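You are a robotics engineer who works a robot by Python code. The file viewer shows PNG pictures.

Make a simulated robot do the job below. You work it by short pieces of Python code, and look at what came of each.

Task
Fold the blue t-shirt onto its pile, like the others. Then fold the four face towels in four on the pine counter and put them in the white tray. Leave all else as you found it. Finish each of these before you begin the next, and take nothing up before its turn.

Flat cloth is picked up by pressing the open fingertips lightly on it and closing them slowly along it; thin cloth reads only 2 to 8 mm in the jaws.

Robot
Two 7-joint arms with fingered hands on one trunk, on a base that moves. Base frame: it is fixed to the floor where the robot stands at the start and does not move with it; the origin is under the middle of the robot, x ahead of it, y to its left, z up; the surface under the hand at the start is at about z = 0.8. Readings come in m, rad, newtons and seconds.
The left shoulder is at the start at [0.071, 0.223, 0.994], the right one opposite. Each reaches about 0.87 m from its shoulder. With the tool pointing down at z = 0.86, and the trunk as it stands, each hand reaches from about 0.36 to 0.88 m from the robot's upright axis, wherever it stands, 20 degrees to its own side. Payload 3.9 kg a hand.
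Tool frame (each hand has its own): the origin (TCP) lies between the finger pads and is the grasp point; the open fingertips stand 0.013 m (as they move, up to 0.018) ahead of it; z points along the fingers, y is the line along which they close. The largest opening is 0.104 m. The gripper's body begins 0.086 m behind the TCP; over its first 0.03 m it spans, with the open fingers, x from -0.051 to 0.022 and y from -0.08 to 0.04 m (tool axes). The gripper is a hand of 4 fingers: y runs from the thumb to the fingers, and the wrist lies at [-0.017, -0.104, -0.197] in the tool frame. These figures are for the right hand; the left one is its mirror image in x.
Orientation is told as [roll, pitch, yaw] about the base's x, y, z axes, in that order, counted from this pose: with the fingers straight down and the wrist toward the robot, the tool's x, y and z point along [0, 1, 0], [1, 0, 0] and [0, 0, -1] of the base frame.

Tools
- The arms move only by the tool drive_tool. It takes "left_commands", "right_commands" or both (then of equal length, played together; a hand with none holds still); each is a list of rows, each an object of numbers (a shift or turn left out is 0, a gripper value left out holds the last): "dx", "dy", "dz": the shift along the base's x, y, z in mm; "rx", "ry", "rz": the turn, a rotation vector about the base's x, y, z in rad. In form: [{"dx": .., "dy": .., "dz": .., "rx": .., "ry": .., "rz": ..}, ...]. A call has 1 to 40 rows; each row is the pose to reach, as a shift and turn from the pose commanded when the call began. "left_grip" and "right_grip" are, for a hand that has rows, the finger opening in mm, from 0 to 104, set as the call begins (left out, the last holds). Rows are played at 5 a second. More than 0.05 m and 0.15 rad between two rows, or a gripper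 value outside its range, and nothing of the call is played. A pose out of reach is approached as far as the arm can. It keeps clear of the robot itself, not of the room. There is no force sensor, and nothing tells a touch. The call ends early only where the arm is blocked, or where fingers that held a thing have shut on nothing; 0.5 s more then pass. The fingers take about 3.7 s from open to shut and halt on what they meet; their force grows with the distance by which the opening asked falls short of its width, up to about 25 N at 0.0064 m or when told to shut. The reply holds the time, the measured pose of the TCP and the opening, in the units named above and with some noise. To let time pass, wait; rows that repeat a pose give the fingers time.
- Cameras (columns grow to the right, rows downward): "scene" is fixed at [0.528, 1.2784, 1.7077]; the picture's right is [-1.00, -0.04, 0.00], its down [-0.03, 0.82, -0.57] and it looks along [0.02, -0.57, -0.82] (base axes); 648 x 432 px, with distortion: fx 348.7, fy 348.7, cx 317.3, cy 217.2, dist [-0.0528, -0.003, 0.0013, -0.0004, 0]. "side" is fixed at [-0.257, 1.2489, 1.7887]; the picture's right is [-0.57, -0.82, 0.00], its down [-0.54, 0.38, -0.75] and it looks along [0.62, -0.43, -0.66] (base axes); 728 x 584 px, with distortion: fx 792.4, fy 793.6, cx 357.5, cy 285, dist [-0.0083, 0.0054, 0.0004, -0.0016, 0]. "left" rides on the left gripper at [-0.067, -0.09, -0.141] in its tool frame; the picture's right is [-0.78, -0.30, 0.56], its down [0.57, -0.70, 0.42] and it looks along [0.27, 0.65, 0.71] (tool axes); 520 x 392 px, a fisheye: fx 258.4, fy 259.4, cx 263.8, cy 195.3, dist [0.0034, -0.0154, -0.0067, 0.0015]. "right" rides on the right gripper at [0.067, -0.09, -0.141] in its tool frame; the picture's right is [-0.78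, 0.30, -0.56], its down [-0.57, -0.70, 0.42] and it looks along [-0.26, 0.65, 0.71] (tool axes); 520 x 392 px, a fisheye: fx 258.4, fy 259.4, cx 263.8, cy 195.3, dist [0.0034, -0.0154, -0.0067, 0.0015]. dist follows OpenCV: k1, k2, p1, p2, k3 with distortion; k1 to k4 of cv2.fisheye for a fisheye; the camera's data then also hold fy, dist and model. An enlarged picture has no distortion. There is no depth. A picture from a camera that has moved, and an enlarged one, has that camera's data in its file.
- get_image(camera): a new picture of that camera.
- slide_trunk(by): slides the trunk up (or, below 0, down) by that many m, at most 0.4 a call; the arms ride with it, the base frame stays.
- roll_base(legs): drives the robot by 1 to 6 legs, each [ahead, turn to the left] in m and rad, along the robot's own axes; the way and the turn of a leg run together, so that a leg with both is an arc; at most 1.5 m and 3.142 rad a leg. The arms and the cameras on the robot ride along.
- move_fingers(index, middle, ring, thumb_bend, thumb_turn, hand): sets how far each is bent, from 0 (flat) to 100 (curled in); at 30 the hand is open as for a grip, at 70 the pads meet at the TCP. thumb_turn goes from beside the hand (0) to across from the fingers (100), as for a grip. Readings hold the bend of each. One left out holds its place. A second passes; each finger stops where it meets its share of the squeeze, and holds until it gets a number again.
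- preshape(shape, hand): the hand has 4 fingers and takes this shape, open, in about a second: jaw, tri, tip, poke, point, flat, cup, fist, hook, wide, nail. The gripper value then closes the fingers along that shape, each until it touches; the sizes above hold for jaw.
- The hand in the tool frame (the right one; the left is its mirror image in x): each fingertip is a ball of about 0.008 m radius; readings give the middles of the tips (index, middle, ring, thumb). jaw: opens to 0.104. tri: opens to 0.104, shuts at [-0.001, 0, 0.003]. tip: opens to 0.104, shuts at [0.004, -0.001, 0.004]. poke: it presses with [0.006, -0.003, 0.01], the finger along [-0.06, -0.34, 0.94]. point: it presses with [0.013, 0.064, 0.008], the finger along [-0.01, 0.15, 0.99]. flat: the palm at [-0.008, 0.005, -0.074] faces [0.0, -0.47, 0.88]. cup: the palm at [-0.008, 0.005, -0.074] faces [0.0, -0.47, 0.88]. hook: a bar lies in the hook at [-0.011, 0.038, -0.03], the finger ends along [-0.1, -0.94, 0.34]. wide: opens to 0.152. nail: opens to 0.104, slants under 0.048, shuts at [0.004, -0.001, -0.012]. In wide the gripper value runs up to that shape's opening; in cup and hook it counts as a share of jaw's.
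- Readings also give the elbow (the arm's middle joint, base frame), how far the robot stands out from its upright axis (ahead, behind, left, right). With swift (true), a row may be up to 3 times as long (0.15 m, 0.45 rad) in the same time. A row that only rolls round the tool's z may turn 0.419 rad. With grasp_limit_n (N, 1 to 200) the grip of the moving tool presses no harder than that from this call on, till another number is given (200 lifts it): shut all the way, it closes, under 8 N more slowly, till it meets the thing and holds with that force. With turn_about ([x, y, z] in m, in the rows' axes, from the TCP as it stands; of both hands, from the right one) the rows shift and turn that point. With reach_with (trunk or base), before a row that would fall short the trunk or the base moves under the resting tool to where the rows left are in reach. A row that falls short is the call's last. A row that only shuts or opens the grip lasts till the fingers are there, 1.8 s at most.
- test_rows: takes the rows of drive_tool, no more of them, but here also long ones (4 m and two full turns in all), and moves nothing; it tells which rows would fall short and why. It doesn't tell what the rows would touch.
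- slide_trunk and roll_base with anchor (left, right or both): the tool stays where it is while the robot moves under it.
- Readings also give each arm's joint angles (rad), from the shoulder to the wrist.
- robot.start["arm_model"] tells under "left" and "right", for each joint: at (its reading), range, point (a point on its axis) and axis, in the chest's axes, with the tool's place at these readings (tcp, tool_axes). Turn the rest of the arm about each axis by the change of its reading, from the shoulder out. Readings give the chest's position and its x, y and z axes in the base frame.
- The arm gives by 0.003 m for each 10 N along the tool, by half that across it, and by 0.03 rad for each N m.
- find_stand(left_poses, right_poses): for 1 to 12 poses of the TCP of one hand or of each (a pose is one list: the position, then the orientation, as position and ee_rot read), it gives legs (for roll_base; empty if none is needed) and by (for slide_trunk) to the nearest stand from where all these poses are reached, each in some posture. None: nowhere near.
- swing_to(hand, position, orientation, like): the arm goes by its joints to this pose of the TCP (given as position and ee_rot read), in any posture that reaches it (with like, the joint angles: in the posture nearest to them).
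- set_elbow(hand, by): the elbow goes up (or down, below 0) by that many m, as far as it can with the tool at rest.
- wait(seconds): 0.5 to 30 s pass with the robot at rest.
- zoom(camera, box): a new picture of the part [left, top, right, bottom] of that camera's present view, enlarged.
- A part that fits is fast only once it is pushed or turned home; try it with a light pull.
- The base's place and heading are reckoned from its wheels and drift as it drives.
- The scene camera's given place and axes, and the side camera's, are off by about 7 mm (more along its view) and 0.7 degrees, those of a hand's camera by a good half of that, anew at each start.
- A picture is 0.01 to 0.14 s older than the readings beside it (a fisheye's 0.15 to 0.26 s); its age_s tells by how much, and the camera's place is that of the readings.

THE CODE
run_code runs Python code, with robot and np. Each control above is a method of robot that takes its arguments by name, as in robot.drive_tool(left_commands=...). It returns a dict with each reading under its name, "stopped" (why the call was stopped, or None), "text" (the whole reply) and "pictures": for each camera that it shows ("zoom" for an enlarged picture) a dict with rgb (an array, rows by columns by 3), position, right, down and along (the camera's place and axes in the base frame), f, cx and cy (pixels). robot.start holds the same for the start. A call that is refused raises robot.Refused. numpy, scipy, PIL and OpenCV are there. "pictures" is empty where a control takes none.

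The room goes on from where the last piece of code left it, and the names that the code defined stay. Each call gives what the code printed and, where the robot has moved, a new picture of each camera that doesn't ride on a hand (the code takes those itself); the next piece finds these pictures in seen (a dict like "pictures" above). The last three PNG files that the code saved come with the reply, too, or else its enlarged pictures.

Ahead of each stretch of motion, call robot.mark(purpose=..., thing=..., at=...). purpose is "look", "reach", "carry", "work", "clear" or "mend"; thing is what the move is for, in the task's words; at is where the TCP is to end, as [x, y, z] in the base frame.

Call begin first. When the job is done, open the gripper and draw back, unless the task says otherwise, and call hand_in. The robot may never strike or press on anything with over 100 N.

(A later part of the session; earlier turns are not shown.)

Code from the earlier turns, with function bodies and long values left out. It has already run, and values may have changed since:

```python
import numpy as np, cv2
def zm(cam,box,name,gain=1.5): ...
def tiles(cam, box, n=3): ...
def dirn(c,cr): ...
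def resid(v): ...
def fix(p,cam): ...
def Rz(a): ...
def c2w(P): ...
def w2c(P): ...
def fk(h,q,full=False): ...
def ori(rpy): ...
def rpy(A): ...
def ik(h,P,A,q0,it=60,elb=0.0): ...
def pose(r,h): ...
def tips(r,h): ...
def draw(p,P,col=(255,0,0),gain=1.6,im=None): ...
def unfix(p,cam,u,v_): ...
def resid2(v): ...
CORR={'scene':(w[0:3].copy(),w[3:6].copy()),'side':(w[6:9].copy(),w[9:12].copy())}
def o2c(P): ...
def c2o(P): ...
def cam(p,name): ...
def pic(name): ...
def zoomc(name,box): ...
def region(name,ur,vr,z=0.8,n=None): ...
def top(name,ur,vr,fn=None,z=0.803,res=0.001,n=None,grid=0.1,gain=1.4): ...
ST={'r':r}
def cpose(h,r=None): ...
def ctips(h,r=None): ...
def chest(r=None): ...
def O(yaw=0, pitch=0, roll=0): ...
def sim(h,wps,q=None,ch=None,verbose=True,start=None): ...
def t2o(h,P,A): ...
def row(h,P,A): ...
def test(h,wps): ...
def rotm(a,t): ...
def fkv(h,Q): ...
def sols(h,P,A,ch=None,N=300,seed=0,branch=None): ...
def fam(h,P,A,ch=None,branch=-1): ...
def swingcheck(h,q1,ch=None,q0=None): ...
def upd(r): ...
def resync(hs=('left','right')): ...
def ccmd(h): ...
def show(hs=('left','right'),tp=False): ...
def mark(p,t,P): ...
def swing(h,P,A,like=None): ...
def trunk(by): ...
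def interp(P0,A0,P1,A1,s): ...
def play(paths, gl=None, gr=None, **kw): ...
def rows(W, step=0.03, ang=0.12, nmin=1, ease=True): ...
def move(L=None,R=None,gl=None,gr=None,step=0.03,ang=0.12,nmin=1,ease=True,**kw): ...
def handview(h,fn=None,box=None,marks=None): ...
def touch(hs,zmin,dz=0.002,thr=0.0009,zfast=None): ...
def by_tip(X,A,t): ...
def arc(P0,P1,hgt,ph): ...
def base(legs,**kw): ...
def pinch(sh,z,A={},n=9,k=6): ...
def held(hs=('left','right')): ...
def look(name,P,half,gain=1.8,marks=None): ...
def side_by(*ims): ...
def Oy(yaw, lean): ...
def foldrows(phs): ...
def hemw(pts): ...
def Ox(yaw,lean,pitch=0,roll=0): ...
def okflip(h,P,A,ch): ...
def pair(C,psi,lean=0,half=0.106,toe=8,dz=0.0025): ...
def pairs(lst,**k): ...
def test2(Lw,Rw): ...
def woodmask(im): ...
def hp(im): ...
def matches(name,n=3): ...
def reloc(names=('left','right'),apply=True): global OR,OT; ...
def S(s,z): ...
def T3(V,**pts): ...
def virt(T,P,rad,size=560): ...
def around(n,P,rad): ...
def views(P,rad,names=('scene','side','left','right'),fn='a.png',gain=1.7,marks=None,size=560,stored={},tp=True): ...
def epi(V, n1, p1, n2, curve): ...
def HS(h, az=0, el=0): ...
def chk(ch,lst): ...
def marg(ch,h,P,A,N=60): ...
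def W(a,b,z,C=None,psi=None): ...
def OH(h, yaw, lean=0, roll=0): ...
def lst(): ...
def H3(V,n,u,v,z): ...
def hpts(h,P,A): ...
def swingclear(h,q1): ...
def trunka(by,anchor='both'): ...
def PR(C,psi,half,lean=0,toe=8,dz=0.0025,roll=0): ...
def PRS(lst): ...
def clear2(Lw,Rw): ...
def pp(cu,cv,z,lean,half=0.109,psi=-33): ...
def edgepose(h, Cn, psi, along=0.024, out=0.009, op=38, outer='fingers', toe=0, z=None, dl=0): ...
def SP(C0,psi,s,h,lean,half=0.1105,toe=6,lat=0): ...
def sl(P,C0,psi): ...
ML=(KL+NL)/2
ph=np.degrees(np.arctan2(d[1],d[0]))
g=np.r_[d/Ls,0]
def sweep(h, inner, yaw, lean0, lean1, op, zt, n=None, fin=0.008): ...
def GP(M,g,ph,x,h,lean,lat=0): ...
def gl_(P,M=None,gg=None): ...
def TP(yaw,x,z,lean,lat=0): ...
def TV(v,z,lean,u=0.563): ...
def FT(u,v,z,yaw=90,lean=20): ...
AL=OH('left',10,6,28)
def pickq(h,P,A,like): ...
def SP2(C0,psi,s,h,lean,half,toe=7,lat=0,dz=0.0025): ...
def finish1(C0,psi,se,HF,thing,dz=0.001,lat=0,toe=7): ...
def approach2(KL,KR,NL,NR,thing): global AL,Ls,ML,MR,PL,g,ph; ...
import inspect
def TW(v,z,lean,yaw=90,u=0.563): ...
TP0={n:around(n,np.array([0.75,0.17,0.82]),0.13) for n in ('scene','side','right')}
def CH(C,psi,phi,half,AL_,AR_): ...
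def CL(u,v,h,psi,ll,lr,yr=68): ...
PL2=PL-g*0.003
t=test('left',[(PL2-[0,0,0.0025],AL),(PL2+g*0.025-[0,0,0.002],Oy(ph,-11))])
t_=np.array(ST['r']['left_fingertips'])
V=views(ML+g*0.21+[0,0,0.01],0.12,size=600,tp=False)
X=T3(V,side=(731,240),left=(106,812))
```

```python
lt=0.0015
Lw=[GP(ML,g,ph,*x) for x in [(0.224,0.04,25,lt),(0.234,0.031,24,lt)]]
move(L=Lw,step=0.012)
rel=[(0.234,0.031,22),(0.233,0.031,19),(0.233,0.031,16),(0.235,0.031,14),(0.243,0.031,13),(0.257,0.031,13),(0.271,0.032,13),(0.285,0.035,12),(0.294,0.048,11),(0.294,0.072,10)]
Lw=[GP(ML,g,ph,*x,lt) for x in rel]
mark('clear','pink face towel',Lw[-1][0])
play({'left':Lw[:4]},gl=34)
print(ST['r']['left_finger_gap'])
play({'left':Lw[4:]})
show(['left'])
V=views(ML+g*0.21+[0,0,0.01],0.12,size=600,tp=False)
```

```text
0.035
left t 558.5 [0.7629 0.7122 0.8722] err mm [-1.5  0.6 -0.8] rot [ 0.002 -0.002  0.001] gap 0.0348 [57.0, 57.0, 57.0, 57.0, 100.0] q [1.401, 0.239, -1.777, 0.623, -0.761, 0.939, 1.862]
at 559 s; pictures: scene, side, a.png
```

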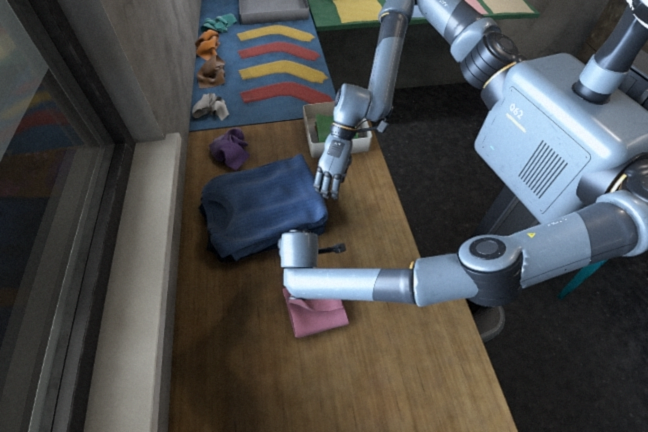

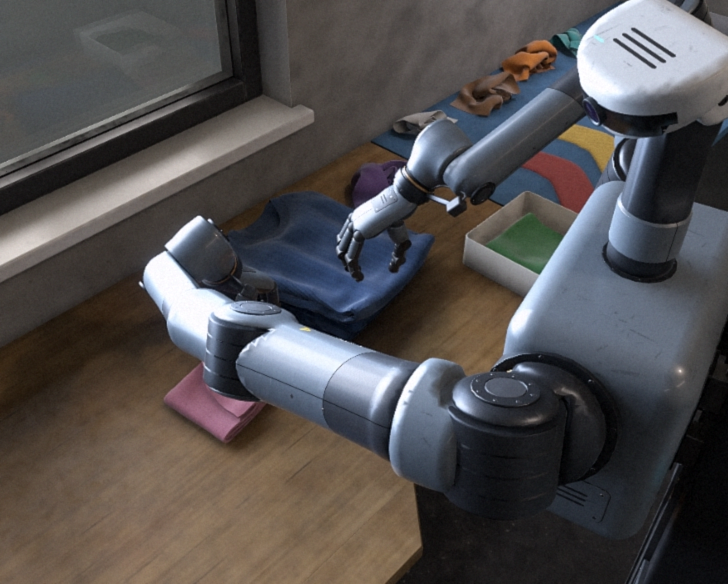

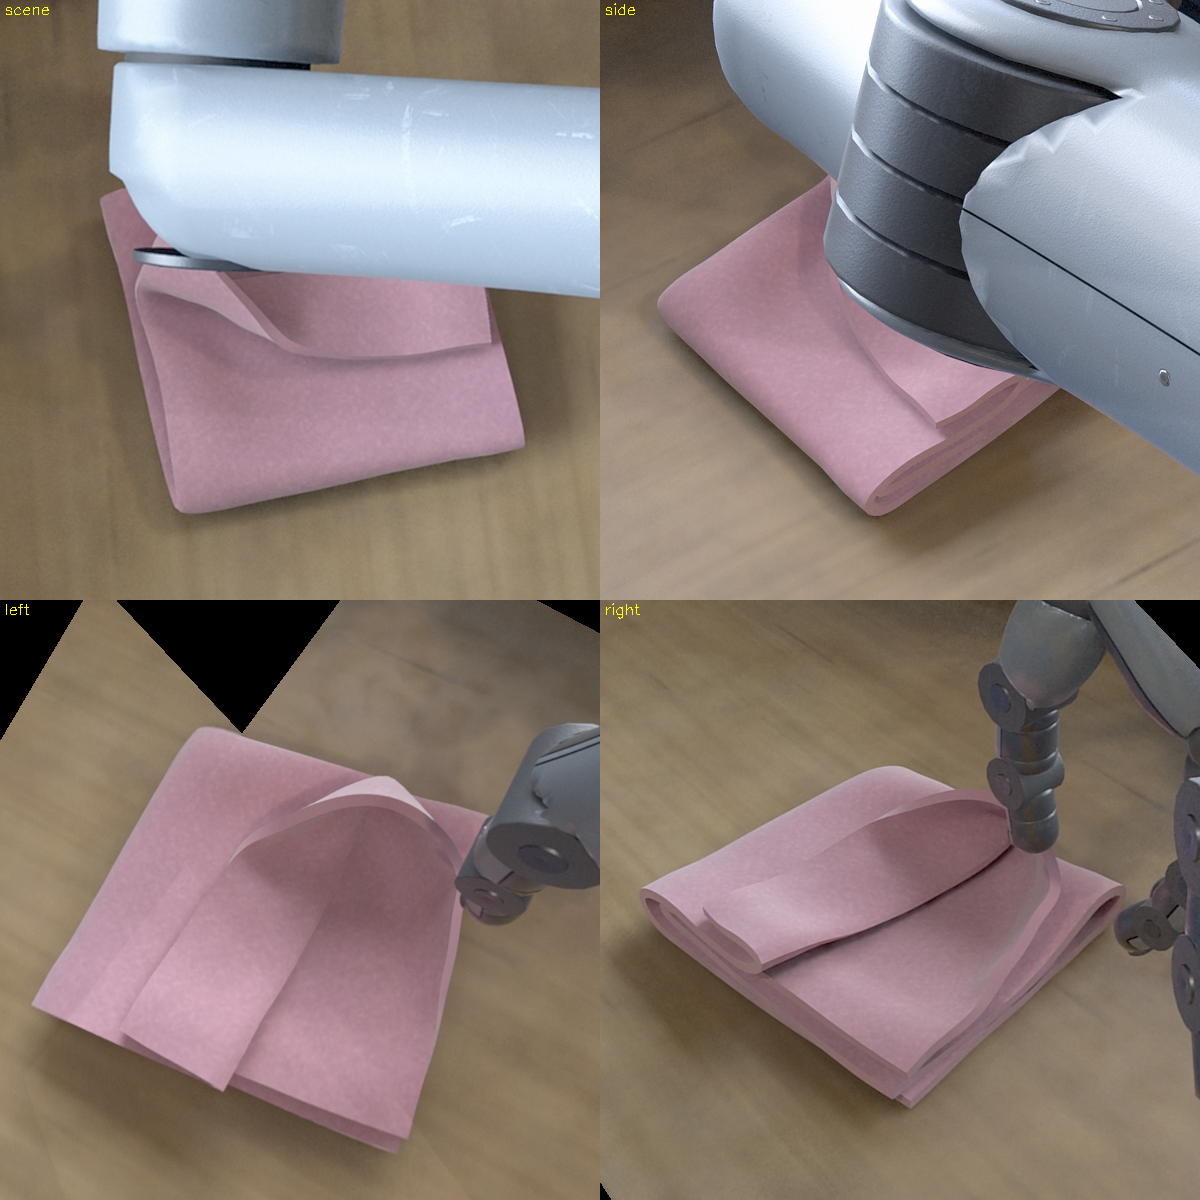

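```python
print(gl_(T3(V,scene=(491,343),side=(936,427),left=(123,1036),right=(703,913))))
cv=[(123,1036),(160,970),(200,905),(232,862),(270,832),(320,808),(365,800),(410,815),(445,850)]
for p in [(420,353),(350,358),(300,354),(270,335),(240,305),(215,275)]:print('   ',gl_(epi(V,'scene',p,'left',cv)))
print('fold');print(gl_(T3(V,left=(224,1090),right=(762,968))))
print('inner corner',gl_(T3(V,left=(409,1138),right=(907,1070))))
print('spine',gl_(T3(V,scene=(524,446),side=(872,510),right=(641,892))),gl_(T3(V,scene=(180,510),side=(659,305))))
print(gl_(cpose('left')[0]),[gl_(t) for t in ctips('left')])
```

```text
[0.6758 0.8235 0.8274] res mm [1.2 2.1 3.9 1.4]
[ 0.1691 -0.0676  0.0264]
(420, 353) [0.7049 0.8248 0.8255] res 0.1 [170. 954.]
    [ 0.1726 -0.0387  0.0245]
(350, 358) [0.7324 0.8244 0.8261] res 0.2 [209. 892.]
    [ 0.1775 -0.0117  0.0251]
(300, 354) [0.752  0.821  0.8272] res 0.1 [243. 853.]
    [0.184  0.0071 0.0262]
(270, 335) [0.7631 0.8141 0.8334] res 0.2 [272. 831.]
    [0.1926 0.017  0.0324]
(240, 305) [0.7735 0.8034 0.8407] res 0.0 [310. 813.]
    [0.2049 0.0255 0.0397]
(215, 275) [0.7822 0.7915 0.845 ] res 0.2 [350. 803.]
    [0.2181 0.0321 0.044 ]
fold
[0.6753 0.781  0.831 ] res mm [1.8 1.8]
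[ 0.211  -0.0751  0.03  ]
[0.6919 0.7185 0.8213] res mm [2.2 2.2]
inner corner [ 0.2753 -0.0689  0.0203]
[0.668  0.8621 0.8141] res mm [1.2 1.9 1.6]
[0.8043 0.8741 0.8097] res mm [0.2 0.2]
spine [ 0.1298 -0.0691  0.0131] [0.1402 0.0674 0.0087]
[0.2931 0.0002 0.0712] [array([ 0.3167, -0.0076,  0.0634]), array([0.3169, 0.011 , 0.0629]), array([0.3177, 0.0322, 0.0666]), array([0.2674, 0.0007, 0.0727])]
at 559 s; pictures: none, as the robot has not moved
```

```python
show(['left'])
tt=np.array(ST['r']['left_fingertips'])[3]
def TH(x,lat,h,lean):
    X=GP(ML,g,ph,x,h-0.0035,0,lat)[0];return by_tip(X,Oy(ph,lean),tt)
L1=[TH(0.22,0.01,0.075,-8),TH(0.172,0.016,0.06,-22),TH(0.168,0.016,0.029,-24)]
L2=[TH(0.195,0.008,0.0275,-22),TH(0.215,-0.012,0.0275,-18),TH(0.24,-0.034,0.028,-13),TH(0.272,-0.042,0.033,-8),TH(0.282,-0.04,0.06,-4)]
mark('mend','pink face towel',L2[-1][0])
t=test('left',L1+L2)
if 'every row' in t['text']:
    move(L=L1,step=0.02,ang=0.12)
print([gl_(t) for t in ctips('left')])
V=views(ML+g*0.2+[0,0,0.015],0.10,size=640,names=('left','right'),tp=False)
```

```text
left t 558.5 [0.7629 0.7122 0.8722] err mm [-1.5  0.6 -0.8] rot [ 0.002 -0.002  0.001] gap 0.0348 [57.0, 57.0, 57.0, 57.0, 100.0] q [1.401, 0.239, -1.777, 0.623, -0.761, 0.939, 1.862]
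left every row is in reach
left fingertips at the last pose, as now bent (base frame): [[0.609, 0.811, 0.86], [0.627, 0.818, 0.86], [0.647, 0.826, 0.864], [0.599, 0.861, 0.857]]
[array([0.2129, 0.0064, 0.0444]), array([0.2134, 0.025 , 0.044 ]), array([0.2122, 0.0462, 0.0473]), array([0.1668, 0.0148, 0.0245])]
at 561 s; pictures: scene, side, a.png
```

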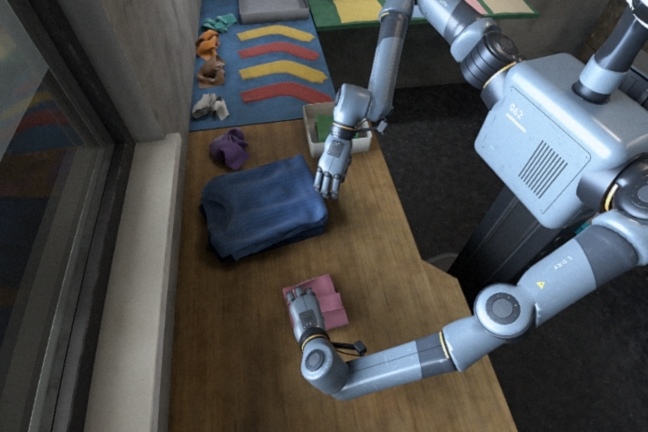

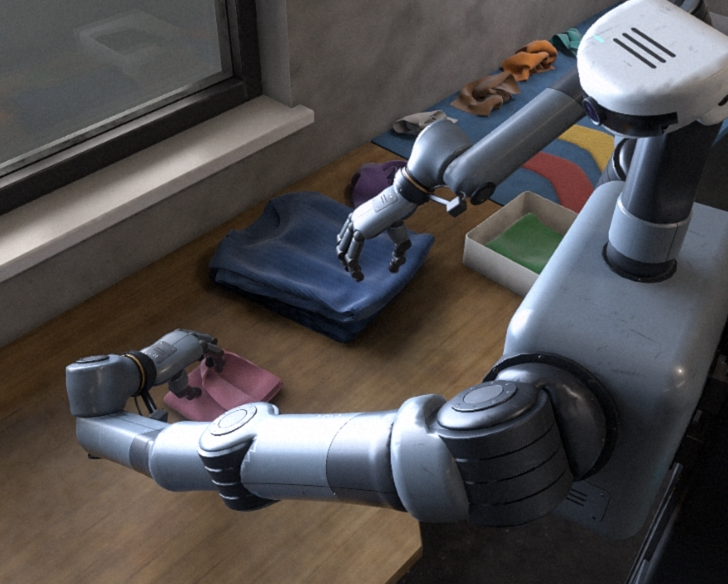

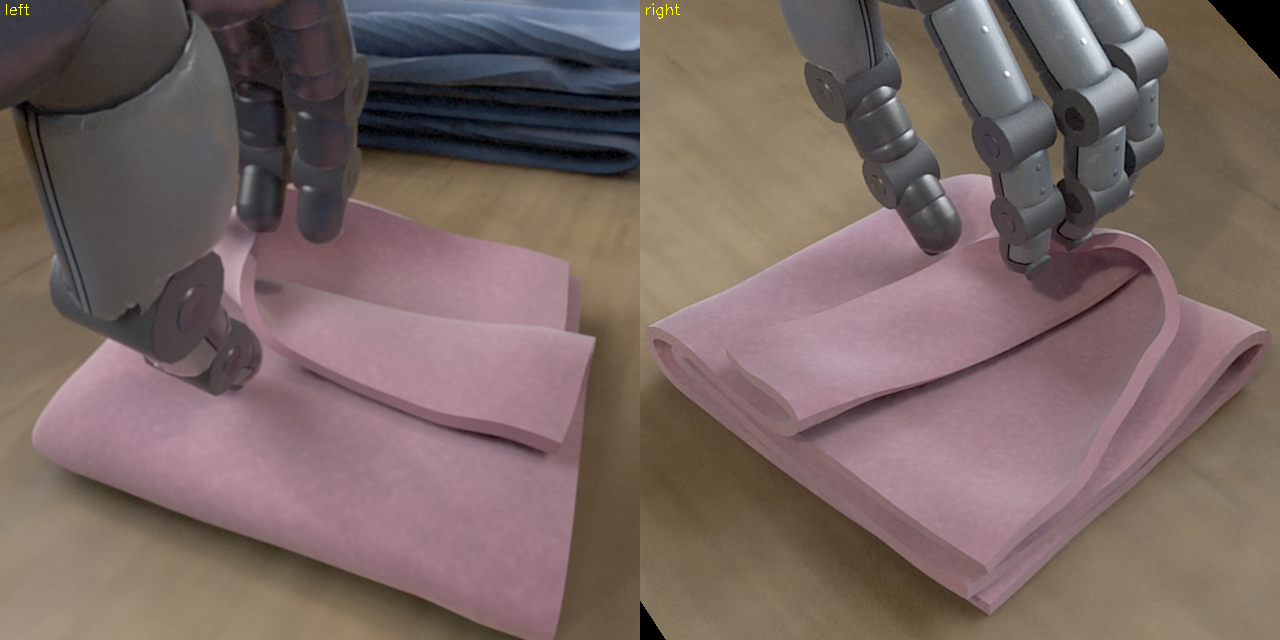

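```python
L2=[TH(0.18,0.014,0.026,-23),TH(0.197,0.006,0.026,-22),TH(0.216,-0.014,0.026,-18),TH(0.24,-0.035,0.027,-13),TH(0.272,-0.042,0.032,-8),TH(0.282,-0.04,0.06,-4)]
move(L=L2,step=0.013,ang=0.1)
V=views(ML+g*0.21+[0,0,0.01],0.12,size=600,tp=False)
```

```text
Traceback (most recent call last):
  File "code76", line 24, in views
    T=stored[n] if n in stored else around(n,P,rad)
                                    ~~~~~~^^^^^^^^^
  File "code76", line 15, in around
    p=pic(n);a=np.array(P,float)-p['position'];a/=np.linalg.norm(a);e1=np.cross(a,[0.3,0.1,1]);e1/=np.linalg.norm(e1);e2=np.cross(a,e1)
  File "code14", line 22, in pic
    def pic(name):return cam(robot.get_image(camera=name)['pictures'][name],name)
                         ~~~^^^^^^^^^^^^^^^^^^^^^^^^^^^^^^^^^^^^^^^^^^^^^^^^^^^^^
  File "code14", line 16, in cam
    t,rv=CORR[name];Rm=Rz(-TH)@Rot.from_rotvec(rv).as_matrix();q['position']=w2c(p['position']+t)
                          ^^^
TypeError: bad operand type for unary -: 'function'
at 564 s; pictures: scene, side
```

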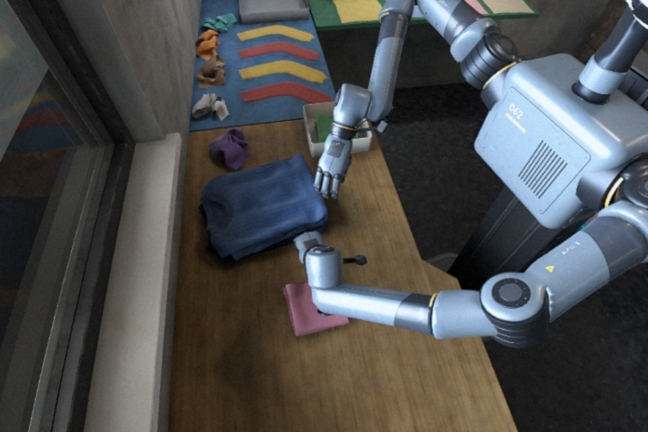

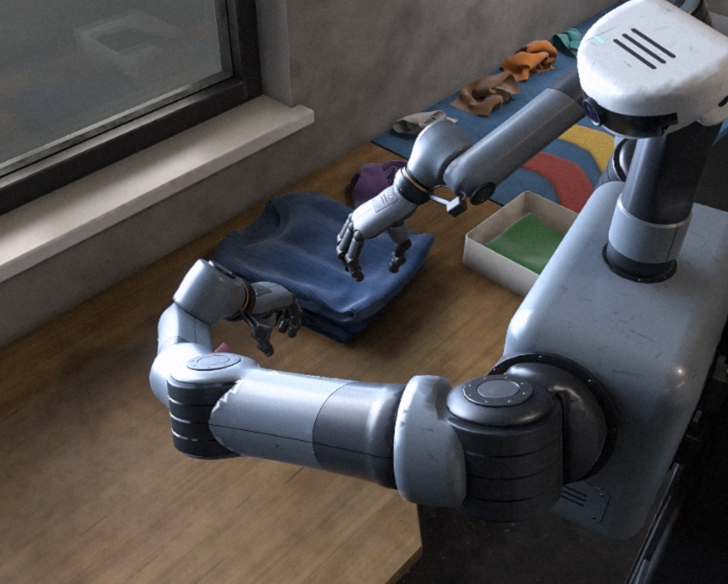

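```python
THB=TH
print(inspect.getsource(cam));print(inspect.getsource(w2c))
import types
fs_=[(n_,f_) for n_,f_ in globals().items() if isinstance(f_,types.FunctionType)]
def names(c):
    s=set(c.co_names)
    for k in c.co_consts:
        if isinstance(k,types.CodeType):s|=names(k)
    return s
use={}
for n_,f_ in fs_:
    for x in names(f_.__code__):
        if x in globals() and not isinstance(globals()[x],(types.ModuleType,)) and (not callable(globals()[x]) or x=='TH'):use.setdefault(x,[]).append(n_)
for x,v in use.items():print(x,v[:6],str(globals()[x])[:80].replace('\n',' '))
print(type(TP0['scene']),TP0['scene'][0].keys())
```

```text
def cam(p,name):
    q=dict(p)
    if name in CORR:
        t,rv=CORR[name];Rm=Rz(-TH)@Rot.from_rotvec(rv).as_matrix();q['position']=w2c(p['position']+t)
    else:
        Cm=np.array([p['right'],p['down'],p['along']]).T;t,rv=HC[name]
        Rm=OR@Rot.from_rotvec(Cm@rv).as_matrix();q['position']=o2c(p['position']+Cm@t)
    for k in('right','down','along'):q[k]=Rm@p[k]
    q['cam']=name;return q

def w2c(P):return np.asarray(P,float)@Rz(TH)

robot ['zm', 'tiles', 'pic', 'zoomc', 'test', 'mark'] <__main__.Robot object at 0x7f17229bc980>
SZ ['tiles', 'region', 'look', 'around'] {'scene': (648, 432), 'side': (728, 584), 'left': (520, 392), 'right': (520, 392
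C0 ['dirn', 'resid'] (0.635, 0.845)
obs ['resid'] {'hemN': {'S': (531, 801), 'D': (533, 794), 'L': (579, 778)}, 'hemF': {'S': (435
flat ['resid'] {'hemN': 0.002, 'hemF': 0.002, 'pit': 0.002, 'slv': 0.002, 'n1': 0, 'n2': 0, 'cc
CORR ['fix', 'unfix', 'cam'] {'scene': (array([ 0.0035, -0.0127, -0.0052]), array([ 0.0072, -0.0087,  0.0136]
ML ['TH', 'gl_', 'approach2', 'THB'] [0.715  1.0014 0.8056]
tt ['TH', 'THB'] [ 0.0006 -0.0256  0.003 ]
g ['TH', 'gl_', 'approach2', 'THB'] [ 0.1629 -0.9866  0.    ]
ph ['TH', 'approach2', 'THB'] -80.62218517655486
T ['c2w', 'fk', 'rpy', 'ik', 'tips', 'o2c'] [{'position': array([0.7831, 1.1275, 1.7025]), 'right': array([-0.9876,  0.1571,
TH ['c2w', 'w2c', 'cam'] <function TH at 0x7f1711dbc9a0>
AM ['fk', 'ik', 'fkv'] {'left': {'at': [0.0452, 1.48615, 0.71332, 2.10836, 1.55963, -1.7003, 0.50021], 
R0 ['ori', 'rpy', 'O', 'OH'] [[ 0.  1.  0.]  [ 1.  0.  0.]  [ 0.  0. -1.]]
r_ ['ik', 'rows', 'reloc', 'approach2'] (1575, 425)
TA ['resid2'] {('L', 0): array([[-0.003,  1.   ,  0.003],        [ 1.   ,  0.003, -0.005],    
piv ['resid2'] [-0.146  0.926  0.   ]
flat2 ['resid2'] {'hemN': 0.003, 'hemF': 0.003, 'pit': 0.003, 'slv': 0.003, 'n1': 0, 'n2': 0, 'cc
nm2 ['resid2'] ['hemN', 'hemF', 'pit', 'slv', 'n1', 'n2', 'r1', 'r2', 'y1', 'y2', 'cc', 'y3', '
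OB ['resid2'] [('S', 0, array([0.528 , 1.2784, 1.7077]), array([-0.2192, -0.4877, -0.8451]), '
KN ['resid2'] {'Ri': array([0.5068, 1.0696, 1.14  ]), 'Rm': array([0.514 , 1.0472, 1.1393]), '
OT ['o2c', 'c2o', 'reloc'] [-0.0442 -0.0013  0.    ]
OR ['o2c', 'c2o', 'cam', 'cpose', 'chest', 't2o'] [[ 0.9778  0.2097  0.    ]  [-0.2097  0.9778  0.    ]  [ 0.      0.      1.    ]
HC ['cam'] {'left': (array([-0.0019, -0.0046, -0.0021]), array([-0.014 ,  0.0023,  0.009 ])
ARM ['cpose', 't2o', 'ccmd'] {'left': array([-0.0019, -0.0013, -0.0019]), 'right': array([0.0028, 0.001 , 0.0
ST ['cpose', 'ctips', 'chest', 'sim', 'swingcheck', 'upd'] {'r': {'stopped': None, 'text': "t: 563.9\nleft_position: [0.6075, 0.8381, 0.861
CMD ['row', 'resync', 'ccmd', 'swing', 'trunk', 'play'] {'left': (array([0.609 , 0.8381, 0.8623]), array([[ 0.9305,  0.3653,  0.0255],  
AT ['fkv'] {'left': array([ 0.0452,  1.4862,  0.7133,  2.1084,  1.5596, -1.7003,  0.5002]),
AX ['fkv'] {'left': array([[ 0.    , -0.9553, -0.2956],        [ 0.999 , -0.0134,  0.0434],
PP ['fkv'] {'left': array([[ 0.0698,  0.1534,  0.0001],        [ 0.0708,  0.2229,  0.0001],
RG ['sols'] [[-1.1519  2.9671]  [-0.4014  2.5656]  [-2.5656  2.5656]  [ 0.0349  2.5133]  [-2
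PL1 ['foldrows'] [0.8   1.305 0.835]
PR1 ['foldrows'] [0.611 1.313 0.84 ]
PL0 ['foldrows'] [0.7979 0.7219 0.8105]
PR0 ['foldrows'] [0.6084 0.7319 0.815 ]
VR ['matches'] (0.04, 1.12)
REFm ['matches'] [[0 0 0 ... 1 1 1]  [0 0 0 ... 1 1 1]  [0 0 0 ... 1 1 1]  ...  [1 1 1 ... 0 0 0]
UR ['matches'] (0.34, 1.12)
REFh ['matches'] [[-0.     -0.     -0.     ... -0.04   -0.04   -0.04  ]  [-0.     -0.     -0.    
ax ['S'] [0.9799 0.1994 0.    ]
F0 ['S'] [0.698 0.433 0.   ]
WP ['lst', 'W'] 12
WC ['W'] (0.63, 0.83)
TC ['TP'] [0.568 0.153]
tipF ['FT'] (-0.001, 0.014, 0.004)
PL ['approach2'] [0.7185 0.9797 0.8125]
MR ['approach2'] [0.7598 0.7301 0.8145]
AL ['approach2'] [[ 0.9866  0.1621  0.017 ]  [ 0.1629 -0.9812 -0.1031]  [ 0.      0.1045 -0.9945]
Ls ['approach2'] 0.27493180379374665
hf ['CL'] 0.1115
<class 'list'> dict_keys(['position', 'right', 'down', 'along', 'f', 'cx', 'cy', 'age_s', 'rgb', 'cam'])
at 564 s; pictures: none, as the robot has not moved
```

```python
res_=[]
for nm in ('scene','side'):
    raw=np.array(robot.start['pictures'][nm]['position'])+CORR[nm][0];st=TP0[nm][0]['position']
    res_.append(np.arctan2(raw[1],raw[0])-np.arctan2(st[1],st[0]))
print(res_,np.degrees(res_))
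TH=float(np.mean(res_))
print(pic('scene')['position'], TP0['scene'][0]['position'])
show()
V=views(ML+g*0.21+[0,0,0.01],0.12,size=600,tp=False)
```

```text
[np.float64(0.2094395102393194), np.float64(0.2094395102393194)] [12. 12.]
[0.7831 1.1275 1.7025] [0.7831 1.1275 1.7025]
left t 563.9 [0.7235 0.6919 0.8616] err mm [-1.5  0.3 -0.7] rot [-0.003 -0.001  0.001] gap 0.0348 [57.0, 57.0, 57.0, 57.0, 100.0] q [1.278, 0.443, -1.686, 0.974, -0.672, 0.723, 1.745]
right t 563.9 [0.6448 0.5491 0.9797] err mm [-0.3  0.3 -0.6] rot [0. 0. 0.] gap 0.0409 [54.0, 54.0, 54.0, 56.0, 100.0] q [1.773, 1.785, -2.227, 2.456, 1.093, -0.407, 0.447]
at 564 s; pictures: a.png
```

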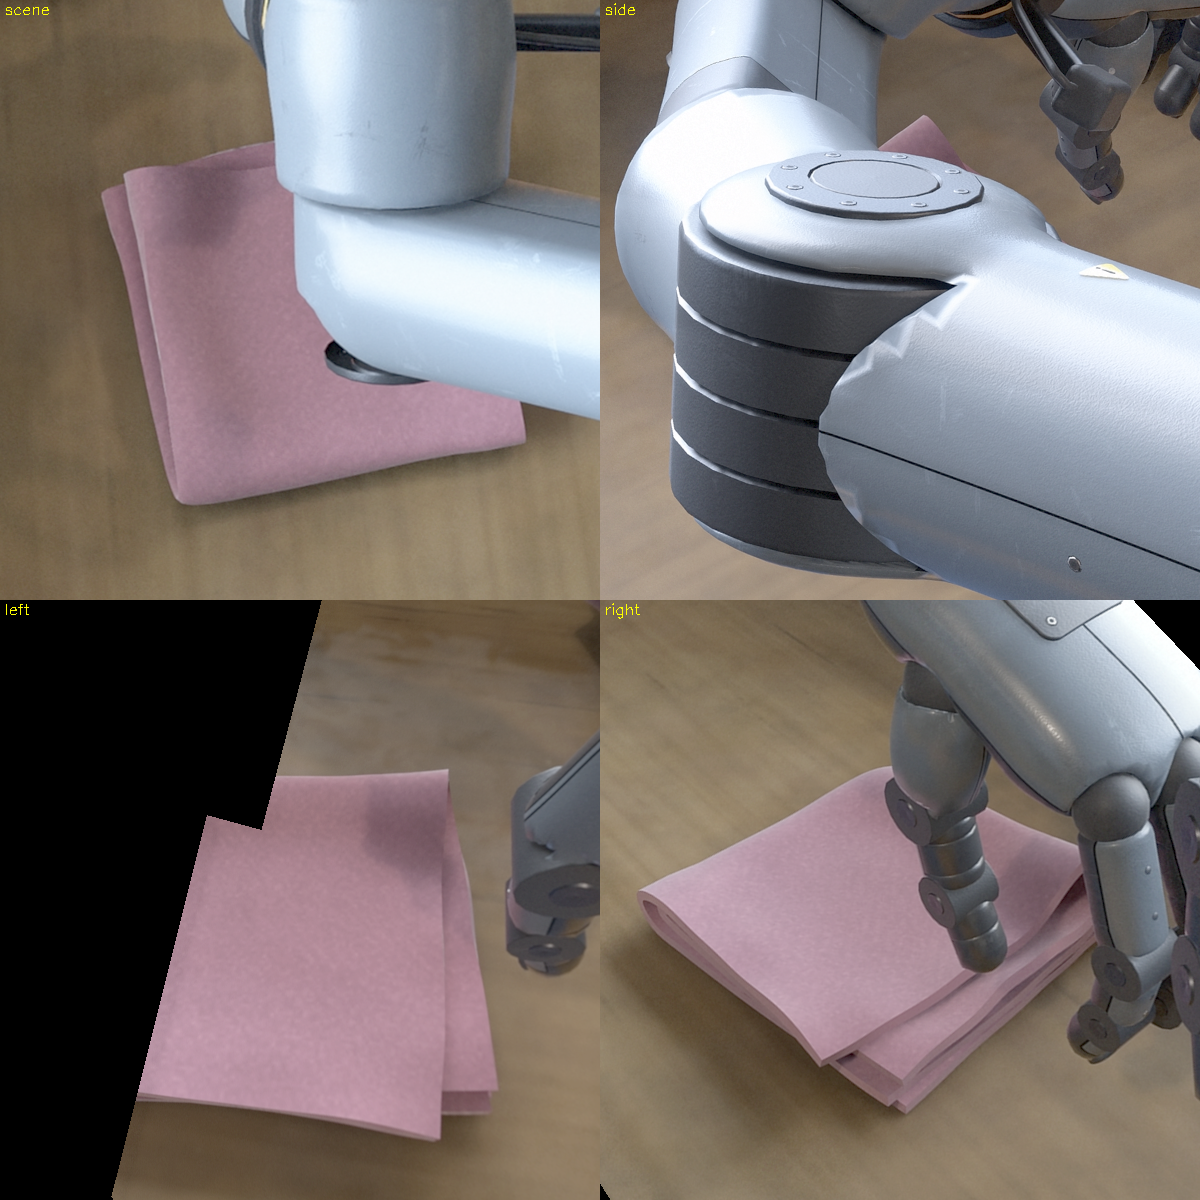

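```python
SN=T3(V,scene=(524,440),right=(638,895));SF=H3(V,'scene',181,501,0.811);print(gl_(SN),gl_(SF))
for nm,pts in [('top near',dict(left=(440,1138),right=(821,1059))),('2nd near',dict(left=(497,1090),right=(903,1074))),('bottom near',dict(left=(490,1114),right=(906,1110))),('far top',dict(scene=(125,172),left=(448,770)))]:
    X=T3(V,**pts);print(nm,gl_(X))
MS=(SN+SF)/2;d_=SF-SN;phs=90+np.degrees(np.arctan2(d_[1],d_[0]));print(MS,phs)
fs=np.array([np.cos(np.radians(phs)),np.sin(np.radians(phs)),0])
PRr=MS+fs*(0.012-0.029);PRr[2]=0.8215;AR=Oy(phs,13)
Lw=[((0.73,0.80,0.95),Oy(-60,5)),((0.69,0.98,1.0),OH('left',-20,0,18)),((0.65,1.10,1.02),OH('left',20,0,35)),((0.65,1.10,1.02),OH('left',20,0,35))]
Rw=[((0.655,0.565,0.98),Oy(60,2)),((0.70,0.69,0.955),Oy(76,7)),(PRr+[0,-0.012,0.075],Oy(phs-3,12)),(PRr+[0,0,0.032],AR)]
clear2(Lw,Rw)
mark('reach','pink face towel',PRr)
if test2(Lw,Rw):move(Lw,Rw,gl=38,gr=42,step=0.035,ang=0.14)
show(tp=True)
V=views(MS,0.085,marks=[MS],names=('scene','side','right'),size=640)
```

```text
[0.6677 0.8612 0.8149] res mm [0.2 0.2]
[ 0.1306 -0.0695  0.0139] [0.143  0.0662 0.01  ]
[0.6705 0.7372 0.824 ] res mm [1.9 1.9]
top near [ 0.2534 -0.0869  0.023 ]
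[0.6896 0.7183 0.8196] res mm [2.8 2.8]
2nd near [ 0.2752 -0.0712  0.0186]
[0.6866 0.7154 0.8048] res mm [4.6 4.6]
bottom near [ 0.2775 -0.0746  0.0038]
[0.8138 0.7401 0.8323] res mm [1.1 1.1]
far top [0.274  0.0549 0.0313]
[0.7356 0.8661 0.813 ] 94.16188433318386
hand clearance [np.float64(0.18), np.float64(0.234), np.float64(0.24), np.float64(0.246)]
every row is in reach
left t 568.0 [0.6488 1.1    1.0202] err mm [-1.2  0.   0.2] rot [-0.002 -0.001 -0.   ] gap 0.0378 [56.0, 55.0, 55.0, 56.0, 100.0] q [1.286, 1.744, -1.822, 1.778, -0.333, 0.278, 2.745]
    tips [[-0.0094, 0.0262, 0.0043], [0.0102, 0.0274, 0.0043], [0.0314, 0.0269, 0.0], [0.0005, -0.0275, 0.003]] z [1.0221 1.0108 1.0021 1.0175]
right t 568.0 [0.7364 0.8498 0.8533] err mm [-0.5  0.6 -0.2] rot [ 0.004  0.    -0.001] gap 0.0409 [54.0, 54.0, 54.0, 56.0, 100.0] q [1.445, 0.354, -1.679, 1.094, 1.911, -0.777, -0.553]
    tips [[0.0096, 0.0289, 0.0045], [-0.0105, 0.0288, 0.0037], [-0.0322, 0.0294, 0.0], [-0.0004, -0.0306, 0.0036]] z [0.8425 0.8433 0.8468 0.8566]
at 568 s; pictures: scene, side, a.png
```

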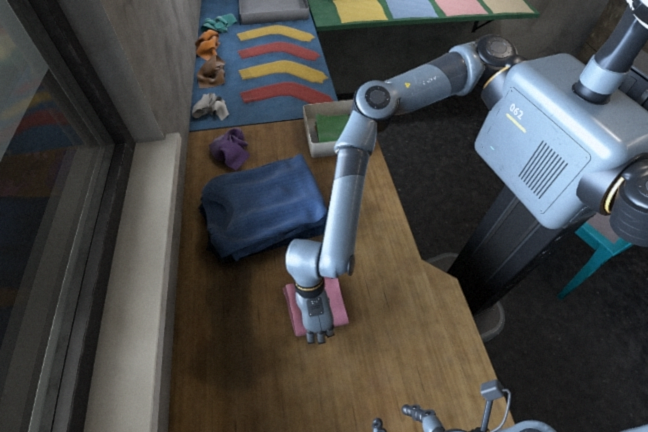

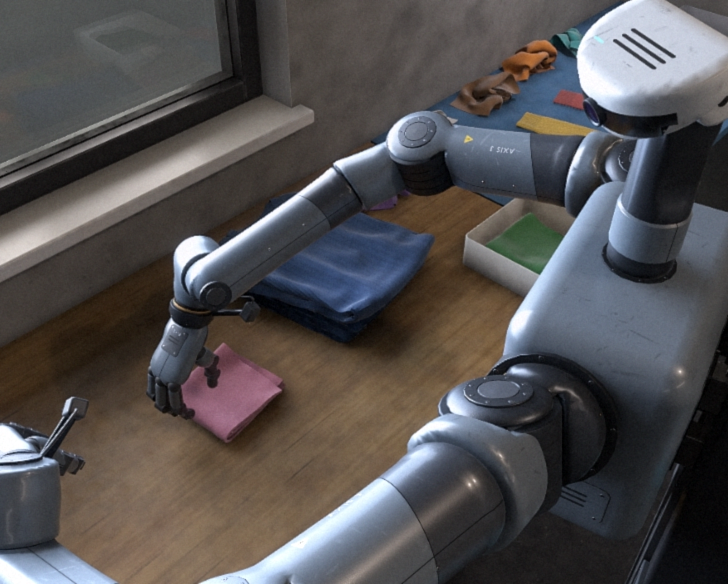

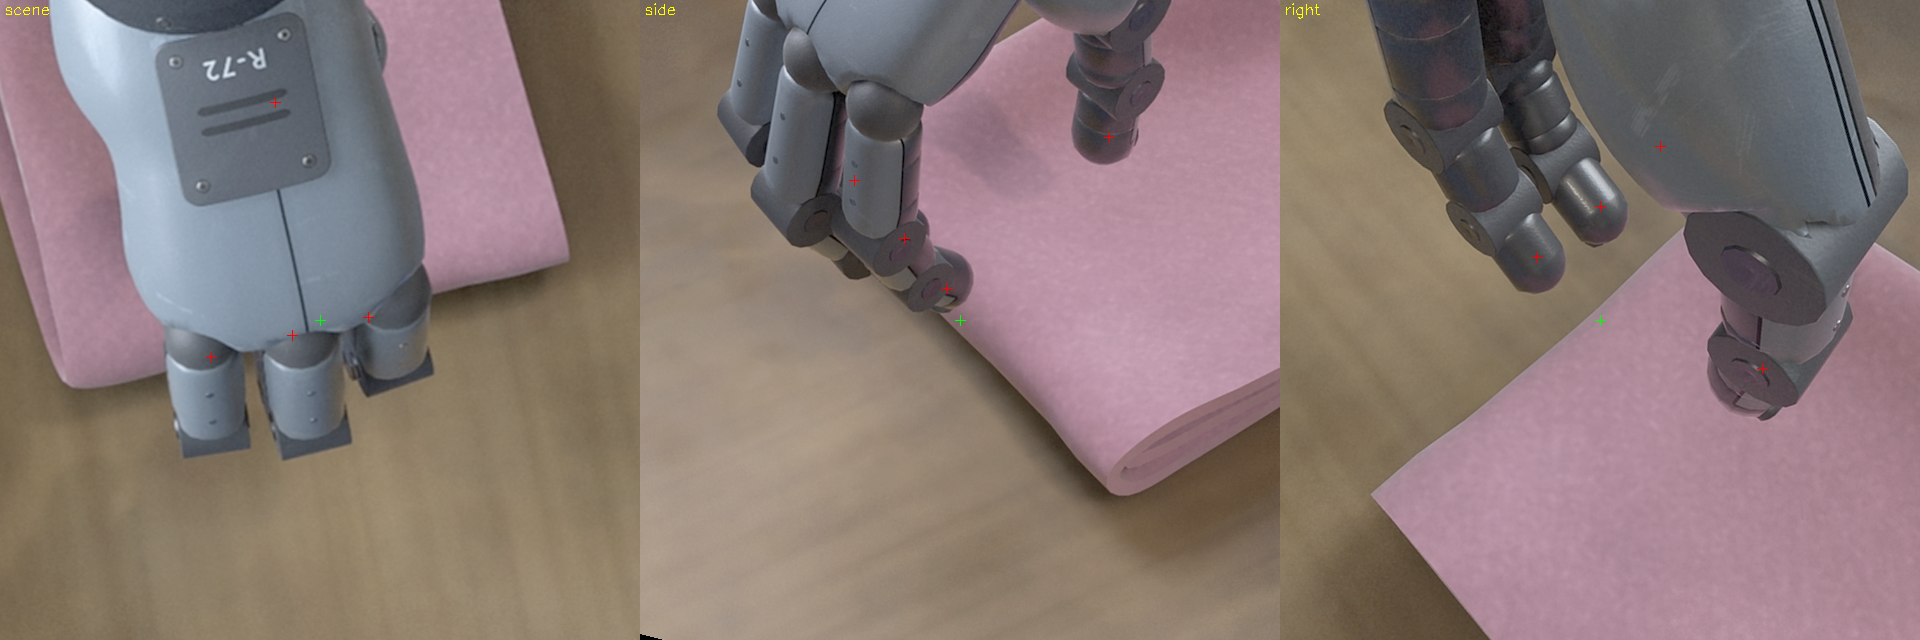

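```python
move(R=[(PRr,AR)],step=0.012)
show(['right'],tp=True)
V0=views(MS,0.07,names=('side','right'),fn='b.png',tp=False)
if abs(cpose('right')[0][2]-0.8215)<0.003:
    play({'right':sweep('right','thumb',phs,12,18,42,0.8215,fin=0.013)},gr=0)
held(['right']);show(['right'],tp=True)
V=views(MS-fs*0.04,0.11,names=('side','right','left'),tp=False)
```

```text
right t 569.4 [0.7366 0.8502 0.8217] err mm [-0.3  1.   0.2] rot [ 0.004 -0.001 -0.002] gap 0.041 [54.0, 54.0, 54.0, 55.0, 100.0] q [1.398, 0.286, -1.7, 0.991, 1.93, -0.75, -0.613]
    tips [[0.0096, 0.0289, 0.0045], [-0.0105, 0.0288, 0.0037], [-0.0322, 0.0294, 0.0], [-0.0004, -0.0306, 0.0036]] z [0.8109 0.8117 0.8152 0.825 ]
right gap 0.0009 thumb to index, middle mm [27.3 26.6] [70.0, 71.0, 71.0, 61.0, 100.0] (empty 12.7, 15.0)
right t 571.9 [0.7377 0.8332 0.8204] err mm [-0.1  0.1 -0.5] rot [ 0.     0.002 -0.003] gap 0.0009 [70.0, 71.0, 71.0, 61.0, 100.0] q [1.421, 0.278, -1.737, 0.988, 1.902, -0.81, -0.565]
    tips [[0.0075, 0.004, 0.0044], [-0.0116, 0.0024, 0.005], [-0.0297, 0.0006, 0.001], [-0.0011, -0.0219, 0.0028]] z [0.815  0.8149 0.8192 0.8245]
at 572 s; pictures: scene, side, b.png, a.png
```

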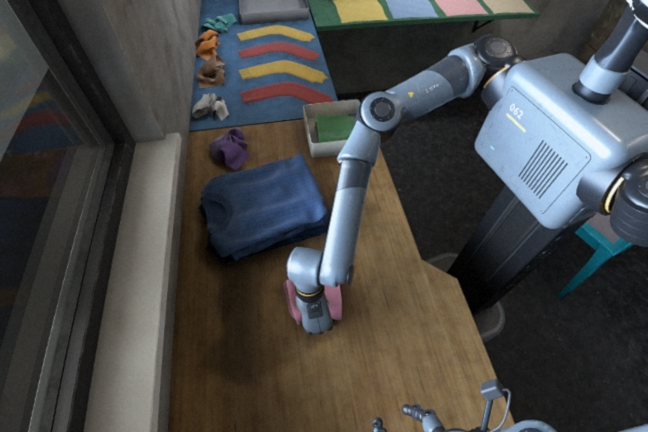

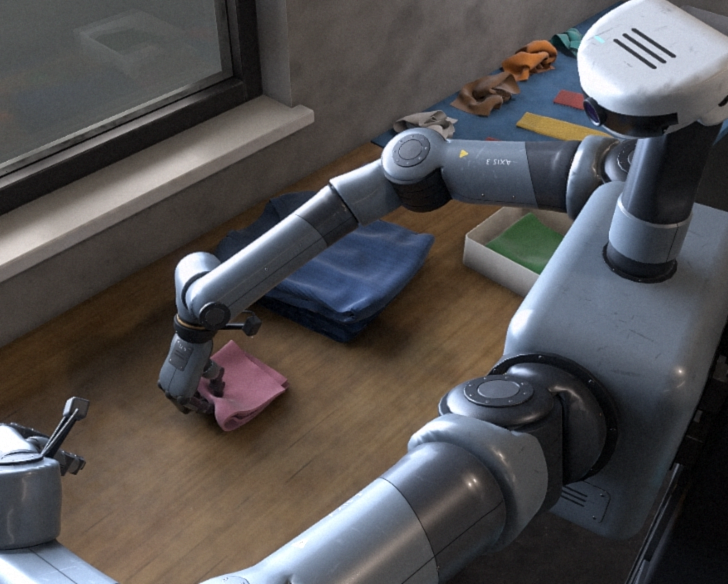

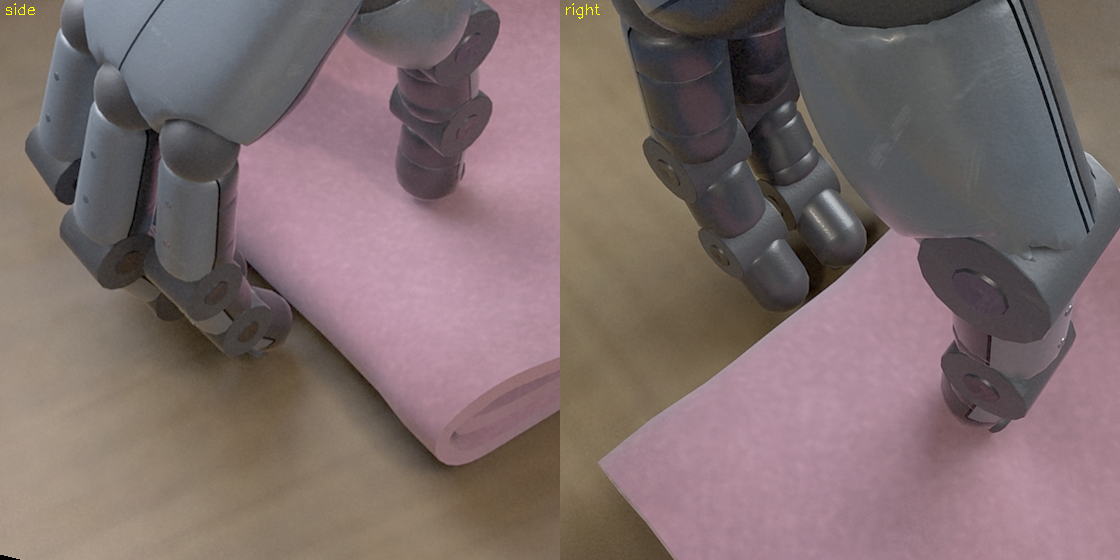

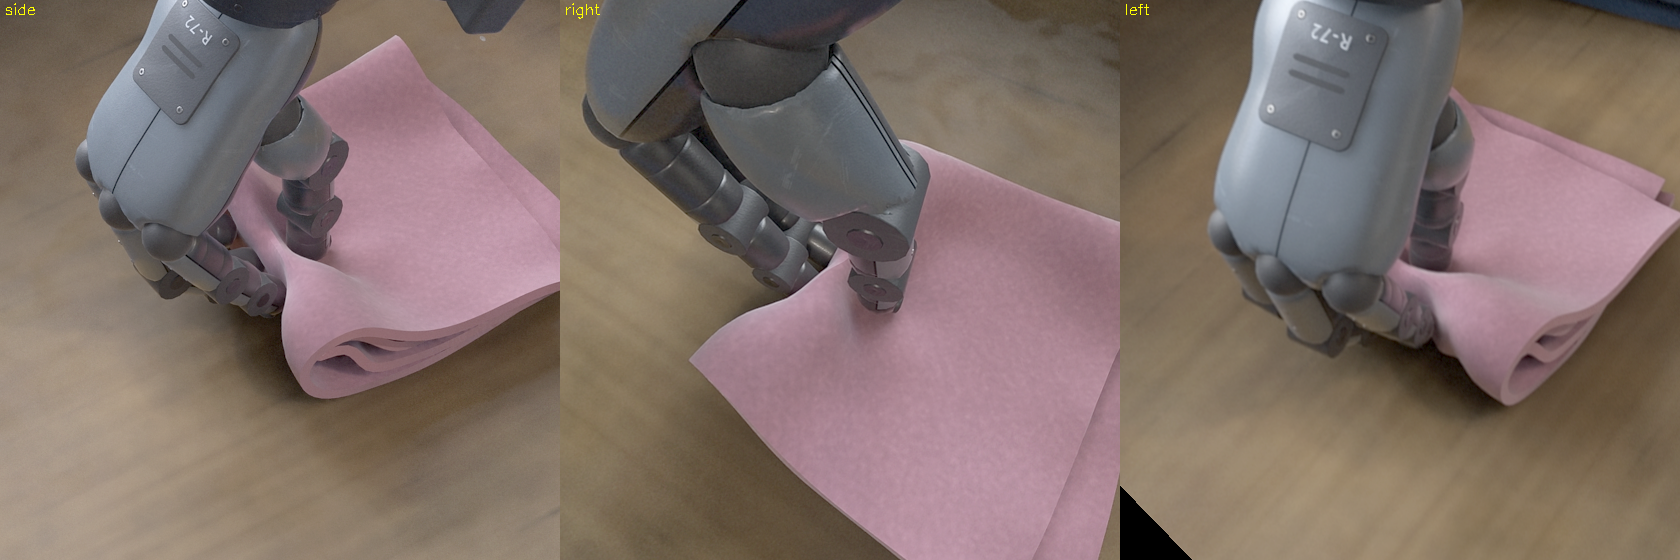

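```python
Rw=[((0.737,0.838,0.87),Oy(94,18)),((0.73,0.785,0.975),Oy(93,18)),((0.69,0.58,1.06),Oy(92,19)),((0.615,0.32,1.07),Oy(90,20)),TW(0.18,1.06,20,90,u=0.566),TW(0.115,1.03,20,90,u=0.566)]
lay=[TW(*x,u=0.566) for x in [(0.12,0.998,20,90),(0.145,0.972,19,90),(0.18,0.943,16,90),(0.205,0.915,13,90),(0.215,0.895,10,90)]]
t=test('right',Rw+lay)
mark('carry','pink face towel',lay[-1][0])
if 'every row' in t['text']:
    move(R=Rw,step=0.032,ang=0.12)
held(['right']);show(['right'])
V=views(np.array([0.565,0.12,0.94]),0.13,names=('scene','side','right'),size=640,tp=False)
```

```text
right every row is in reach
right fingertips at the last pose, as now bent (base frame): [[0.546, 0.342, 0.89], [0.564, 0.345, 0.889], [0.583, 0.348, 0.894], [0.559, 0.319, 0.896]]
right gap 0.0 thumb to index, middle mm [25.4 24.2] [70.0, 70.0, 71.0, 63.0, 100.0] (empty 12.7, 15.0)
right t 578.6 [0.5661 0.1154 1.0293] err mm [ 0.1  0.4 -0.7] rot [ 0.     0.002 -0.001] gap 0.0 [70.0, 70.0, 71.0, 63.0, 100.0] q [1.754, 2.323, -1.988, 1.784, 2.033, -1.433, -1.656]
at 579 s; pictures: scene, side, a.png
```

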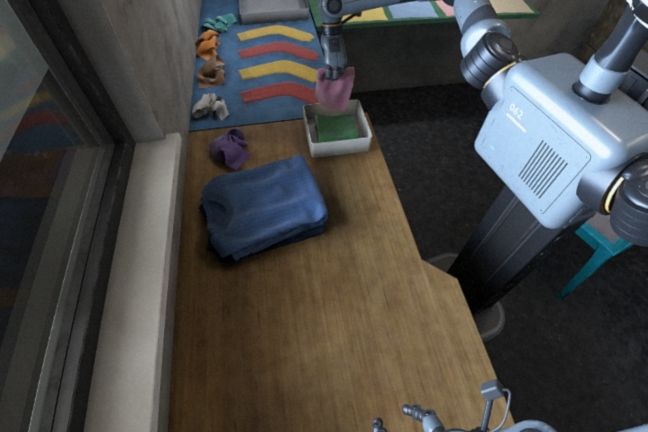

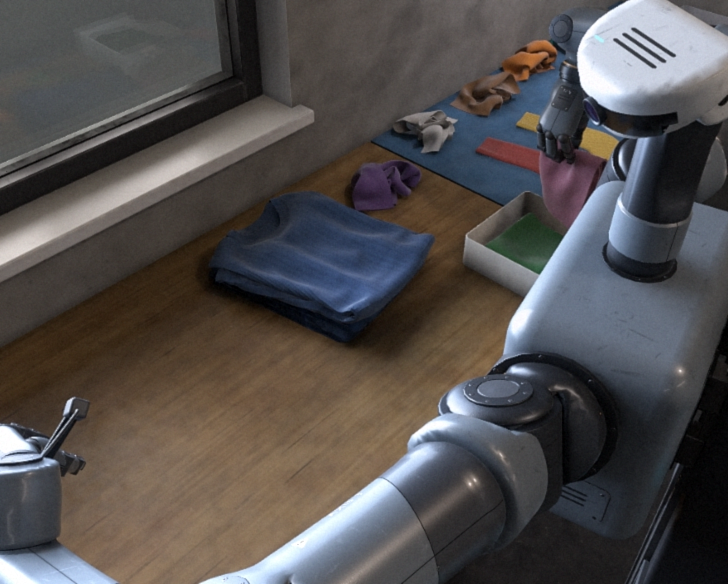

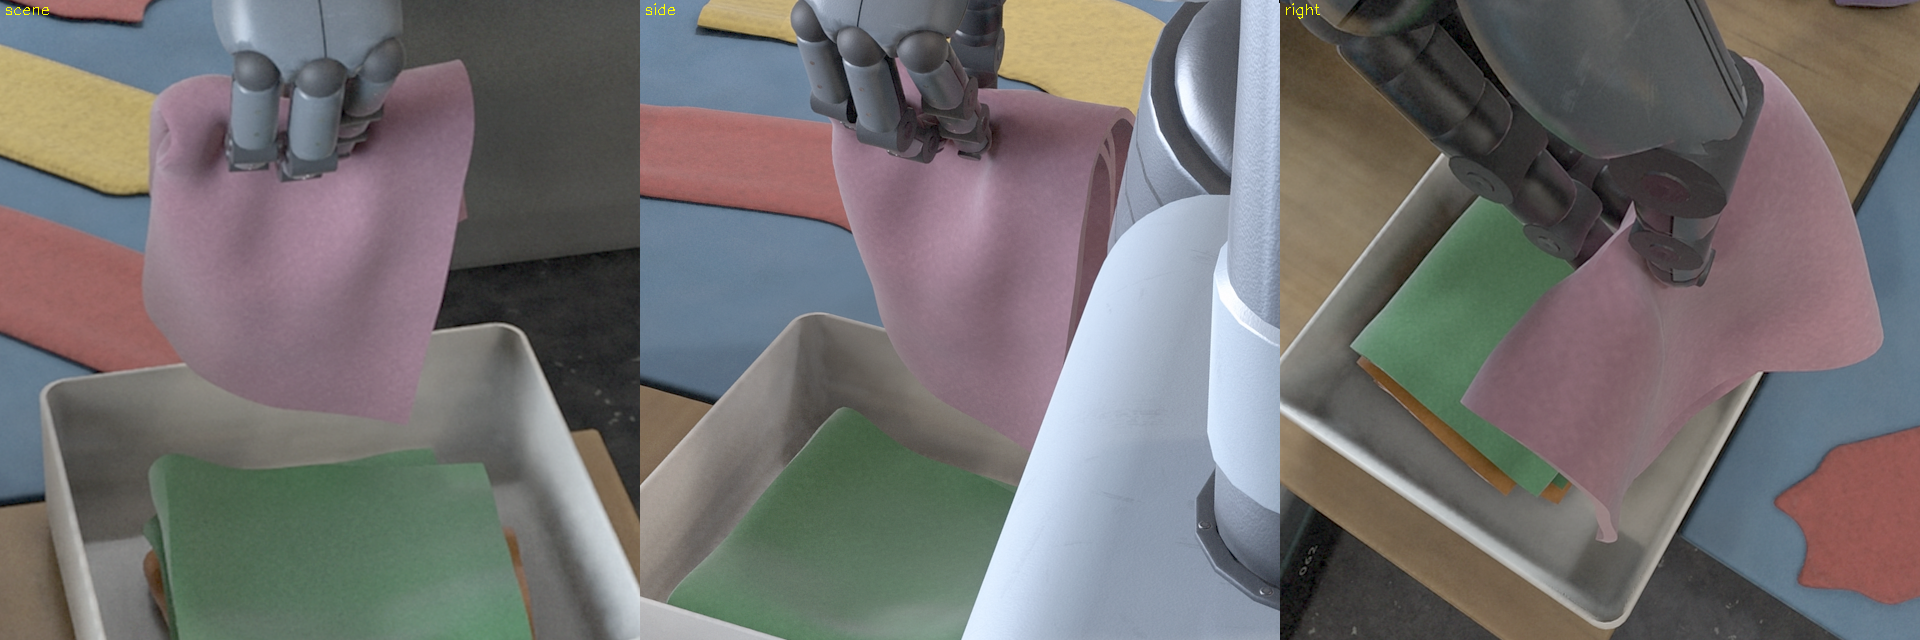

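```python
cv=[(850,230),(875,290),(890,340),(925,390),(980,420),(1022,448)]
for p in [(145,305),(180,360),(240,398),(300,411),(360,418)]:epi(V,'scene',p,'side',cv)
T3(V,scene=(467,218),right=(1612,541))
for z_ in (0.88,0.89,0.90):print(H3(V,'scene',406,423,z_))
```

```text
(145, 305) [0.6305 0.0796 0.9287] res 0.1 [861. 258.]
(180, 360) [0.6174 0.0845 0.9018] res 0.1 [885. 323.]
(240, 398) [0.5948 0.0991 0.8888] res 0.0 [918. 380.]
(300, 411) [0.5687 0.0972 0.8761] res 0.0 [975. 418.]
(360, 418) [0.5452 0.1084 0.8771] res 0.0 [1015.  443.]
[0.4935 0.0718 0.9474] res mm [2.1 2.1]
[0.5279 0.1194 0.88  ]
[0.531  0.1317 0.89  ]
[0.5341 0.1439 0.9   ]
at 579 s; pictures: none, as the robot has not moved
```

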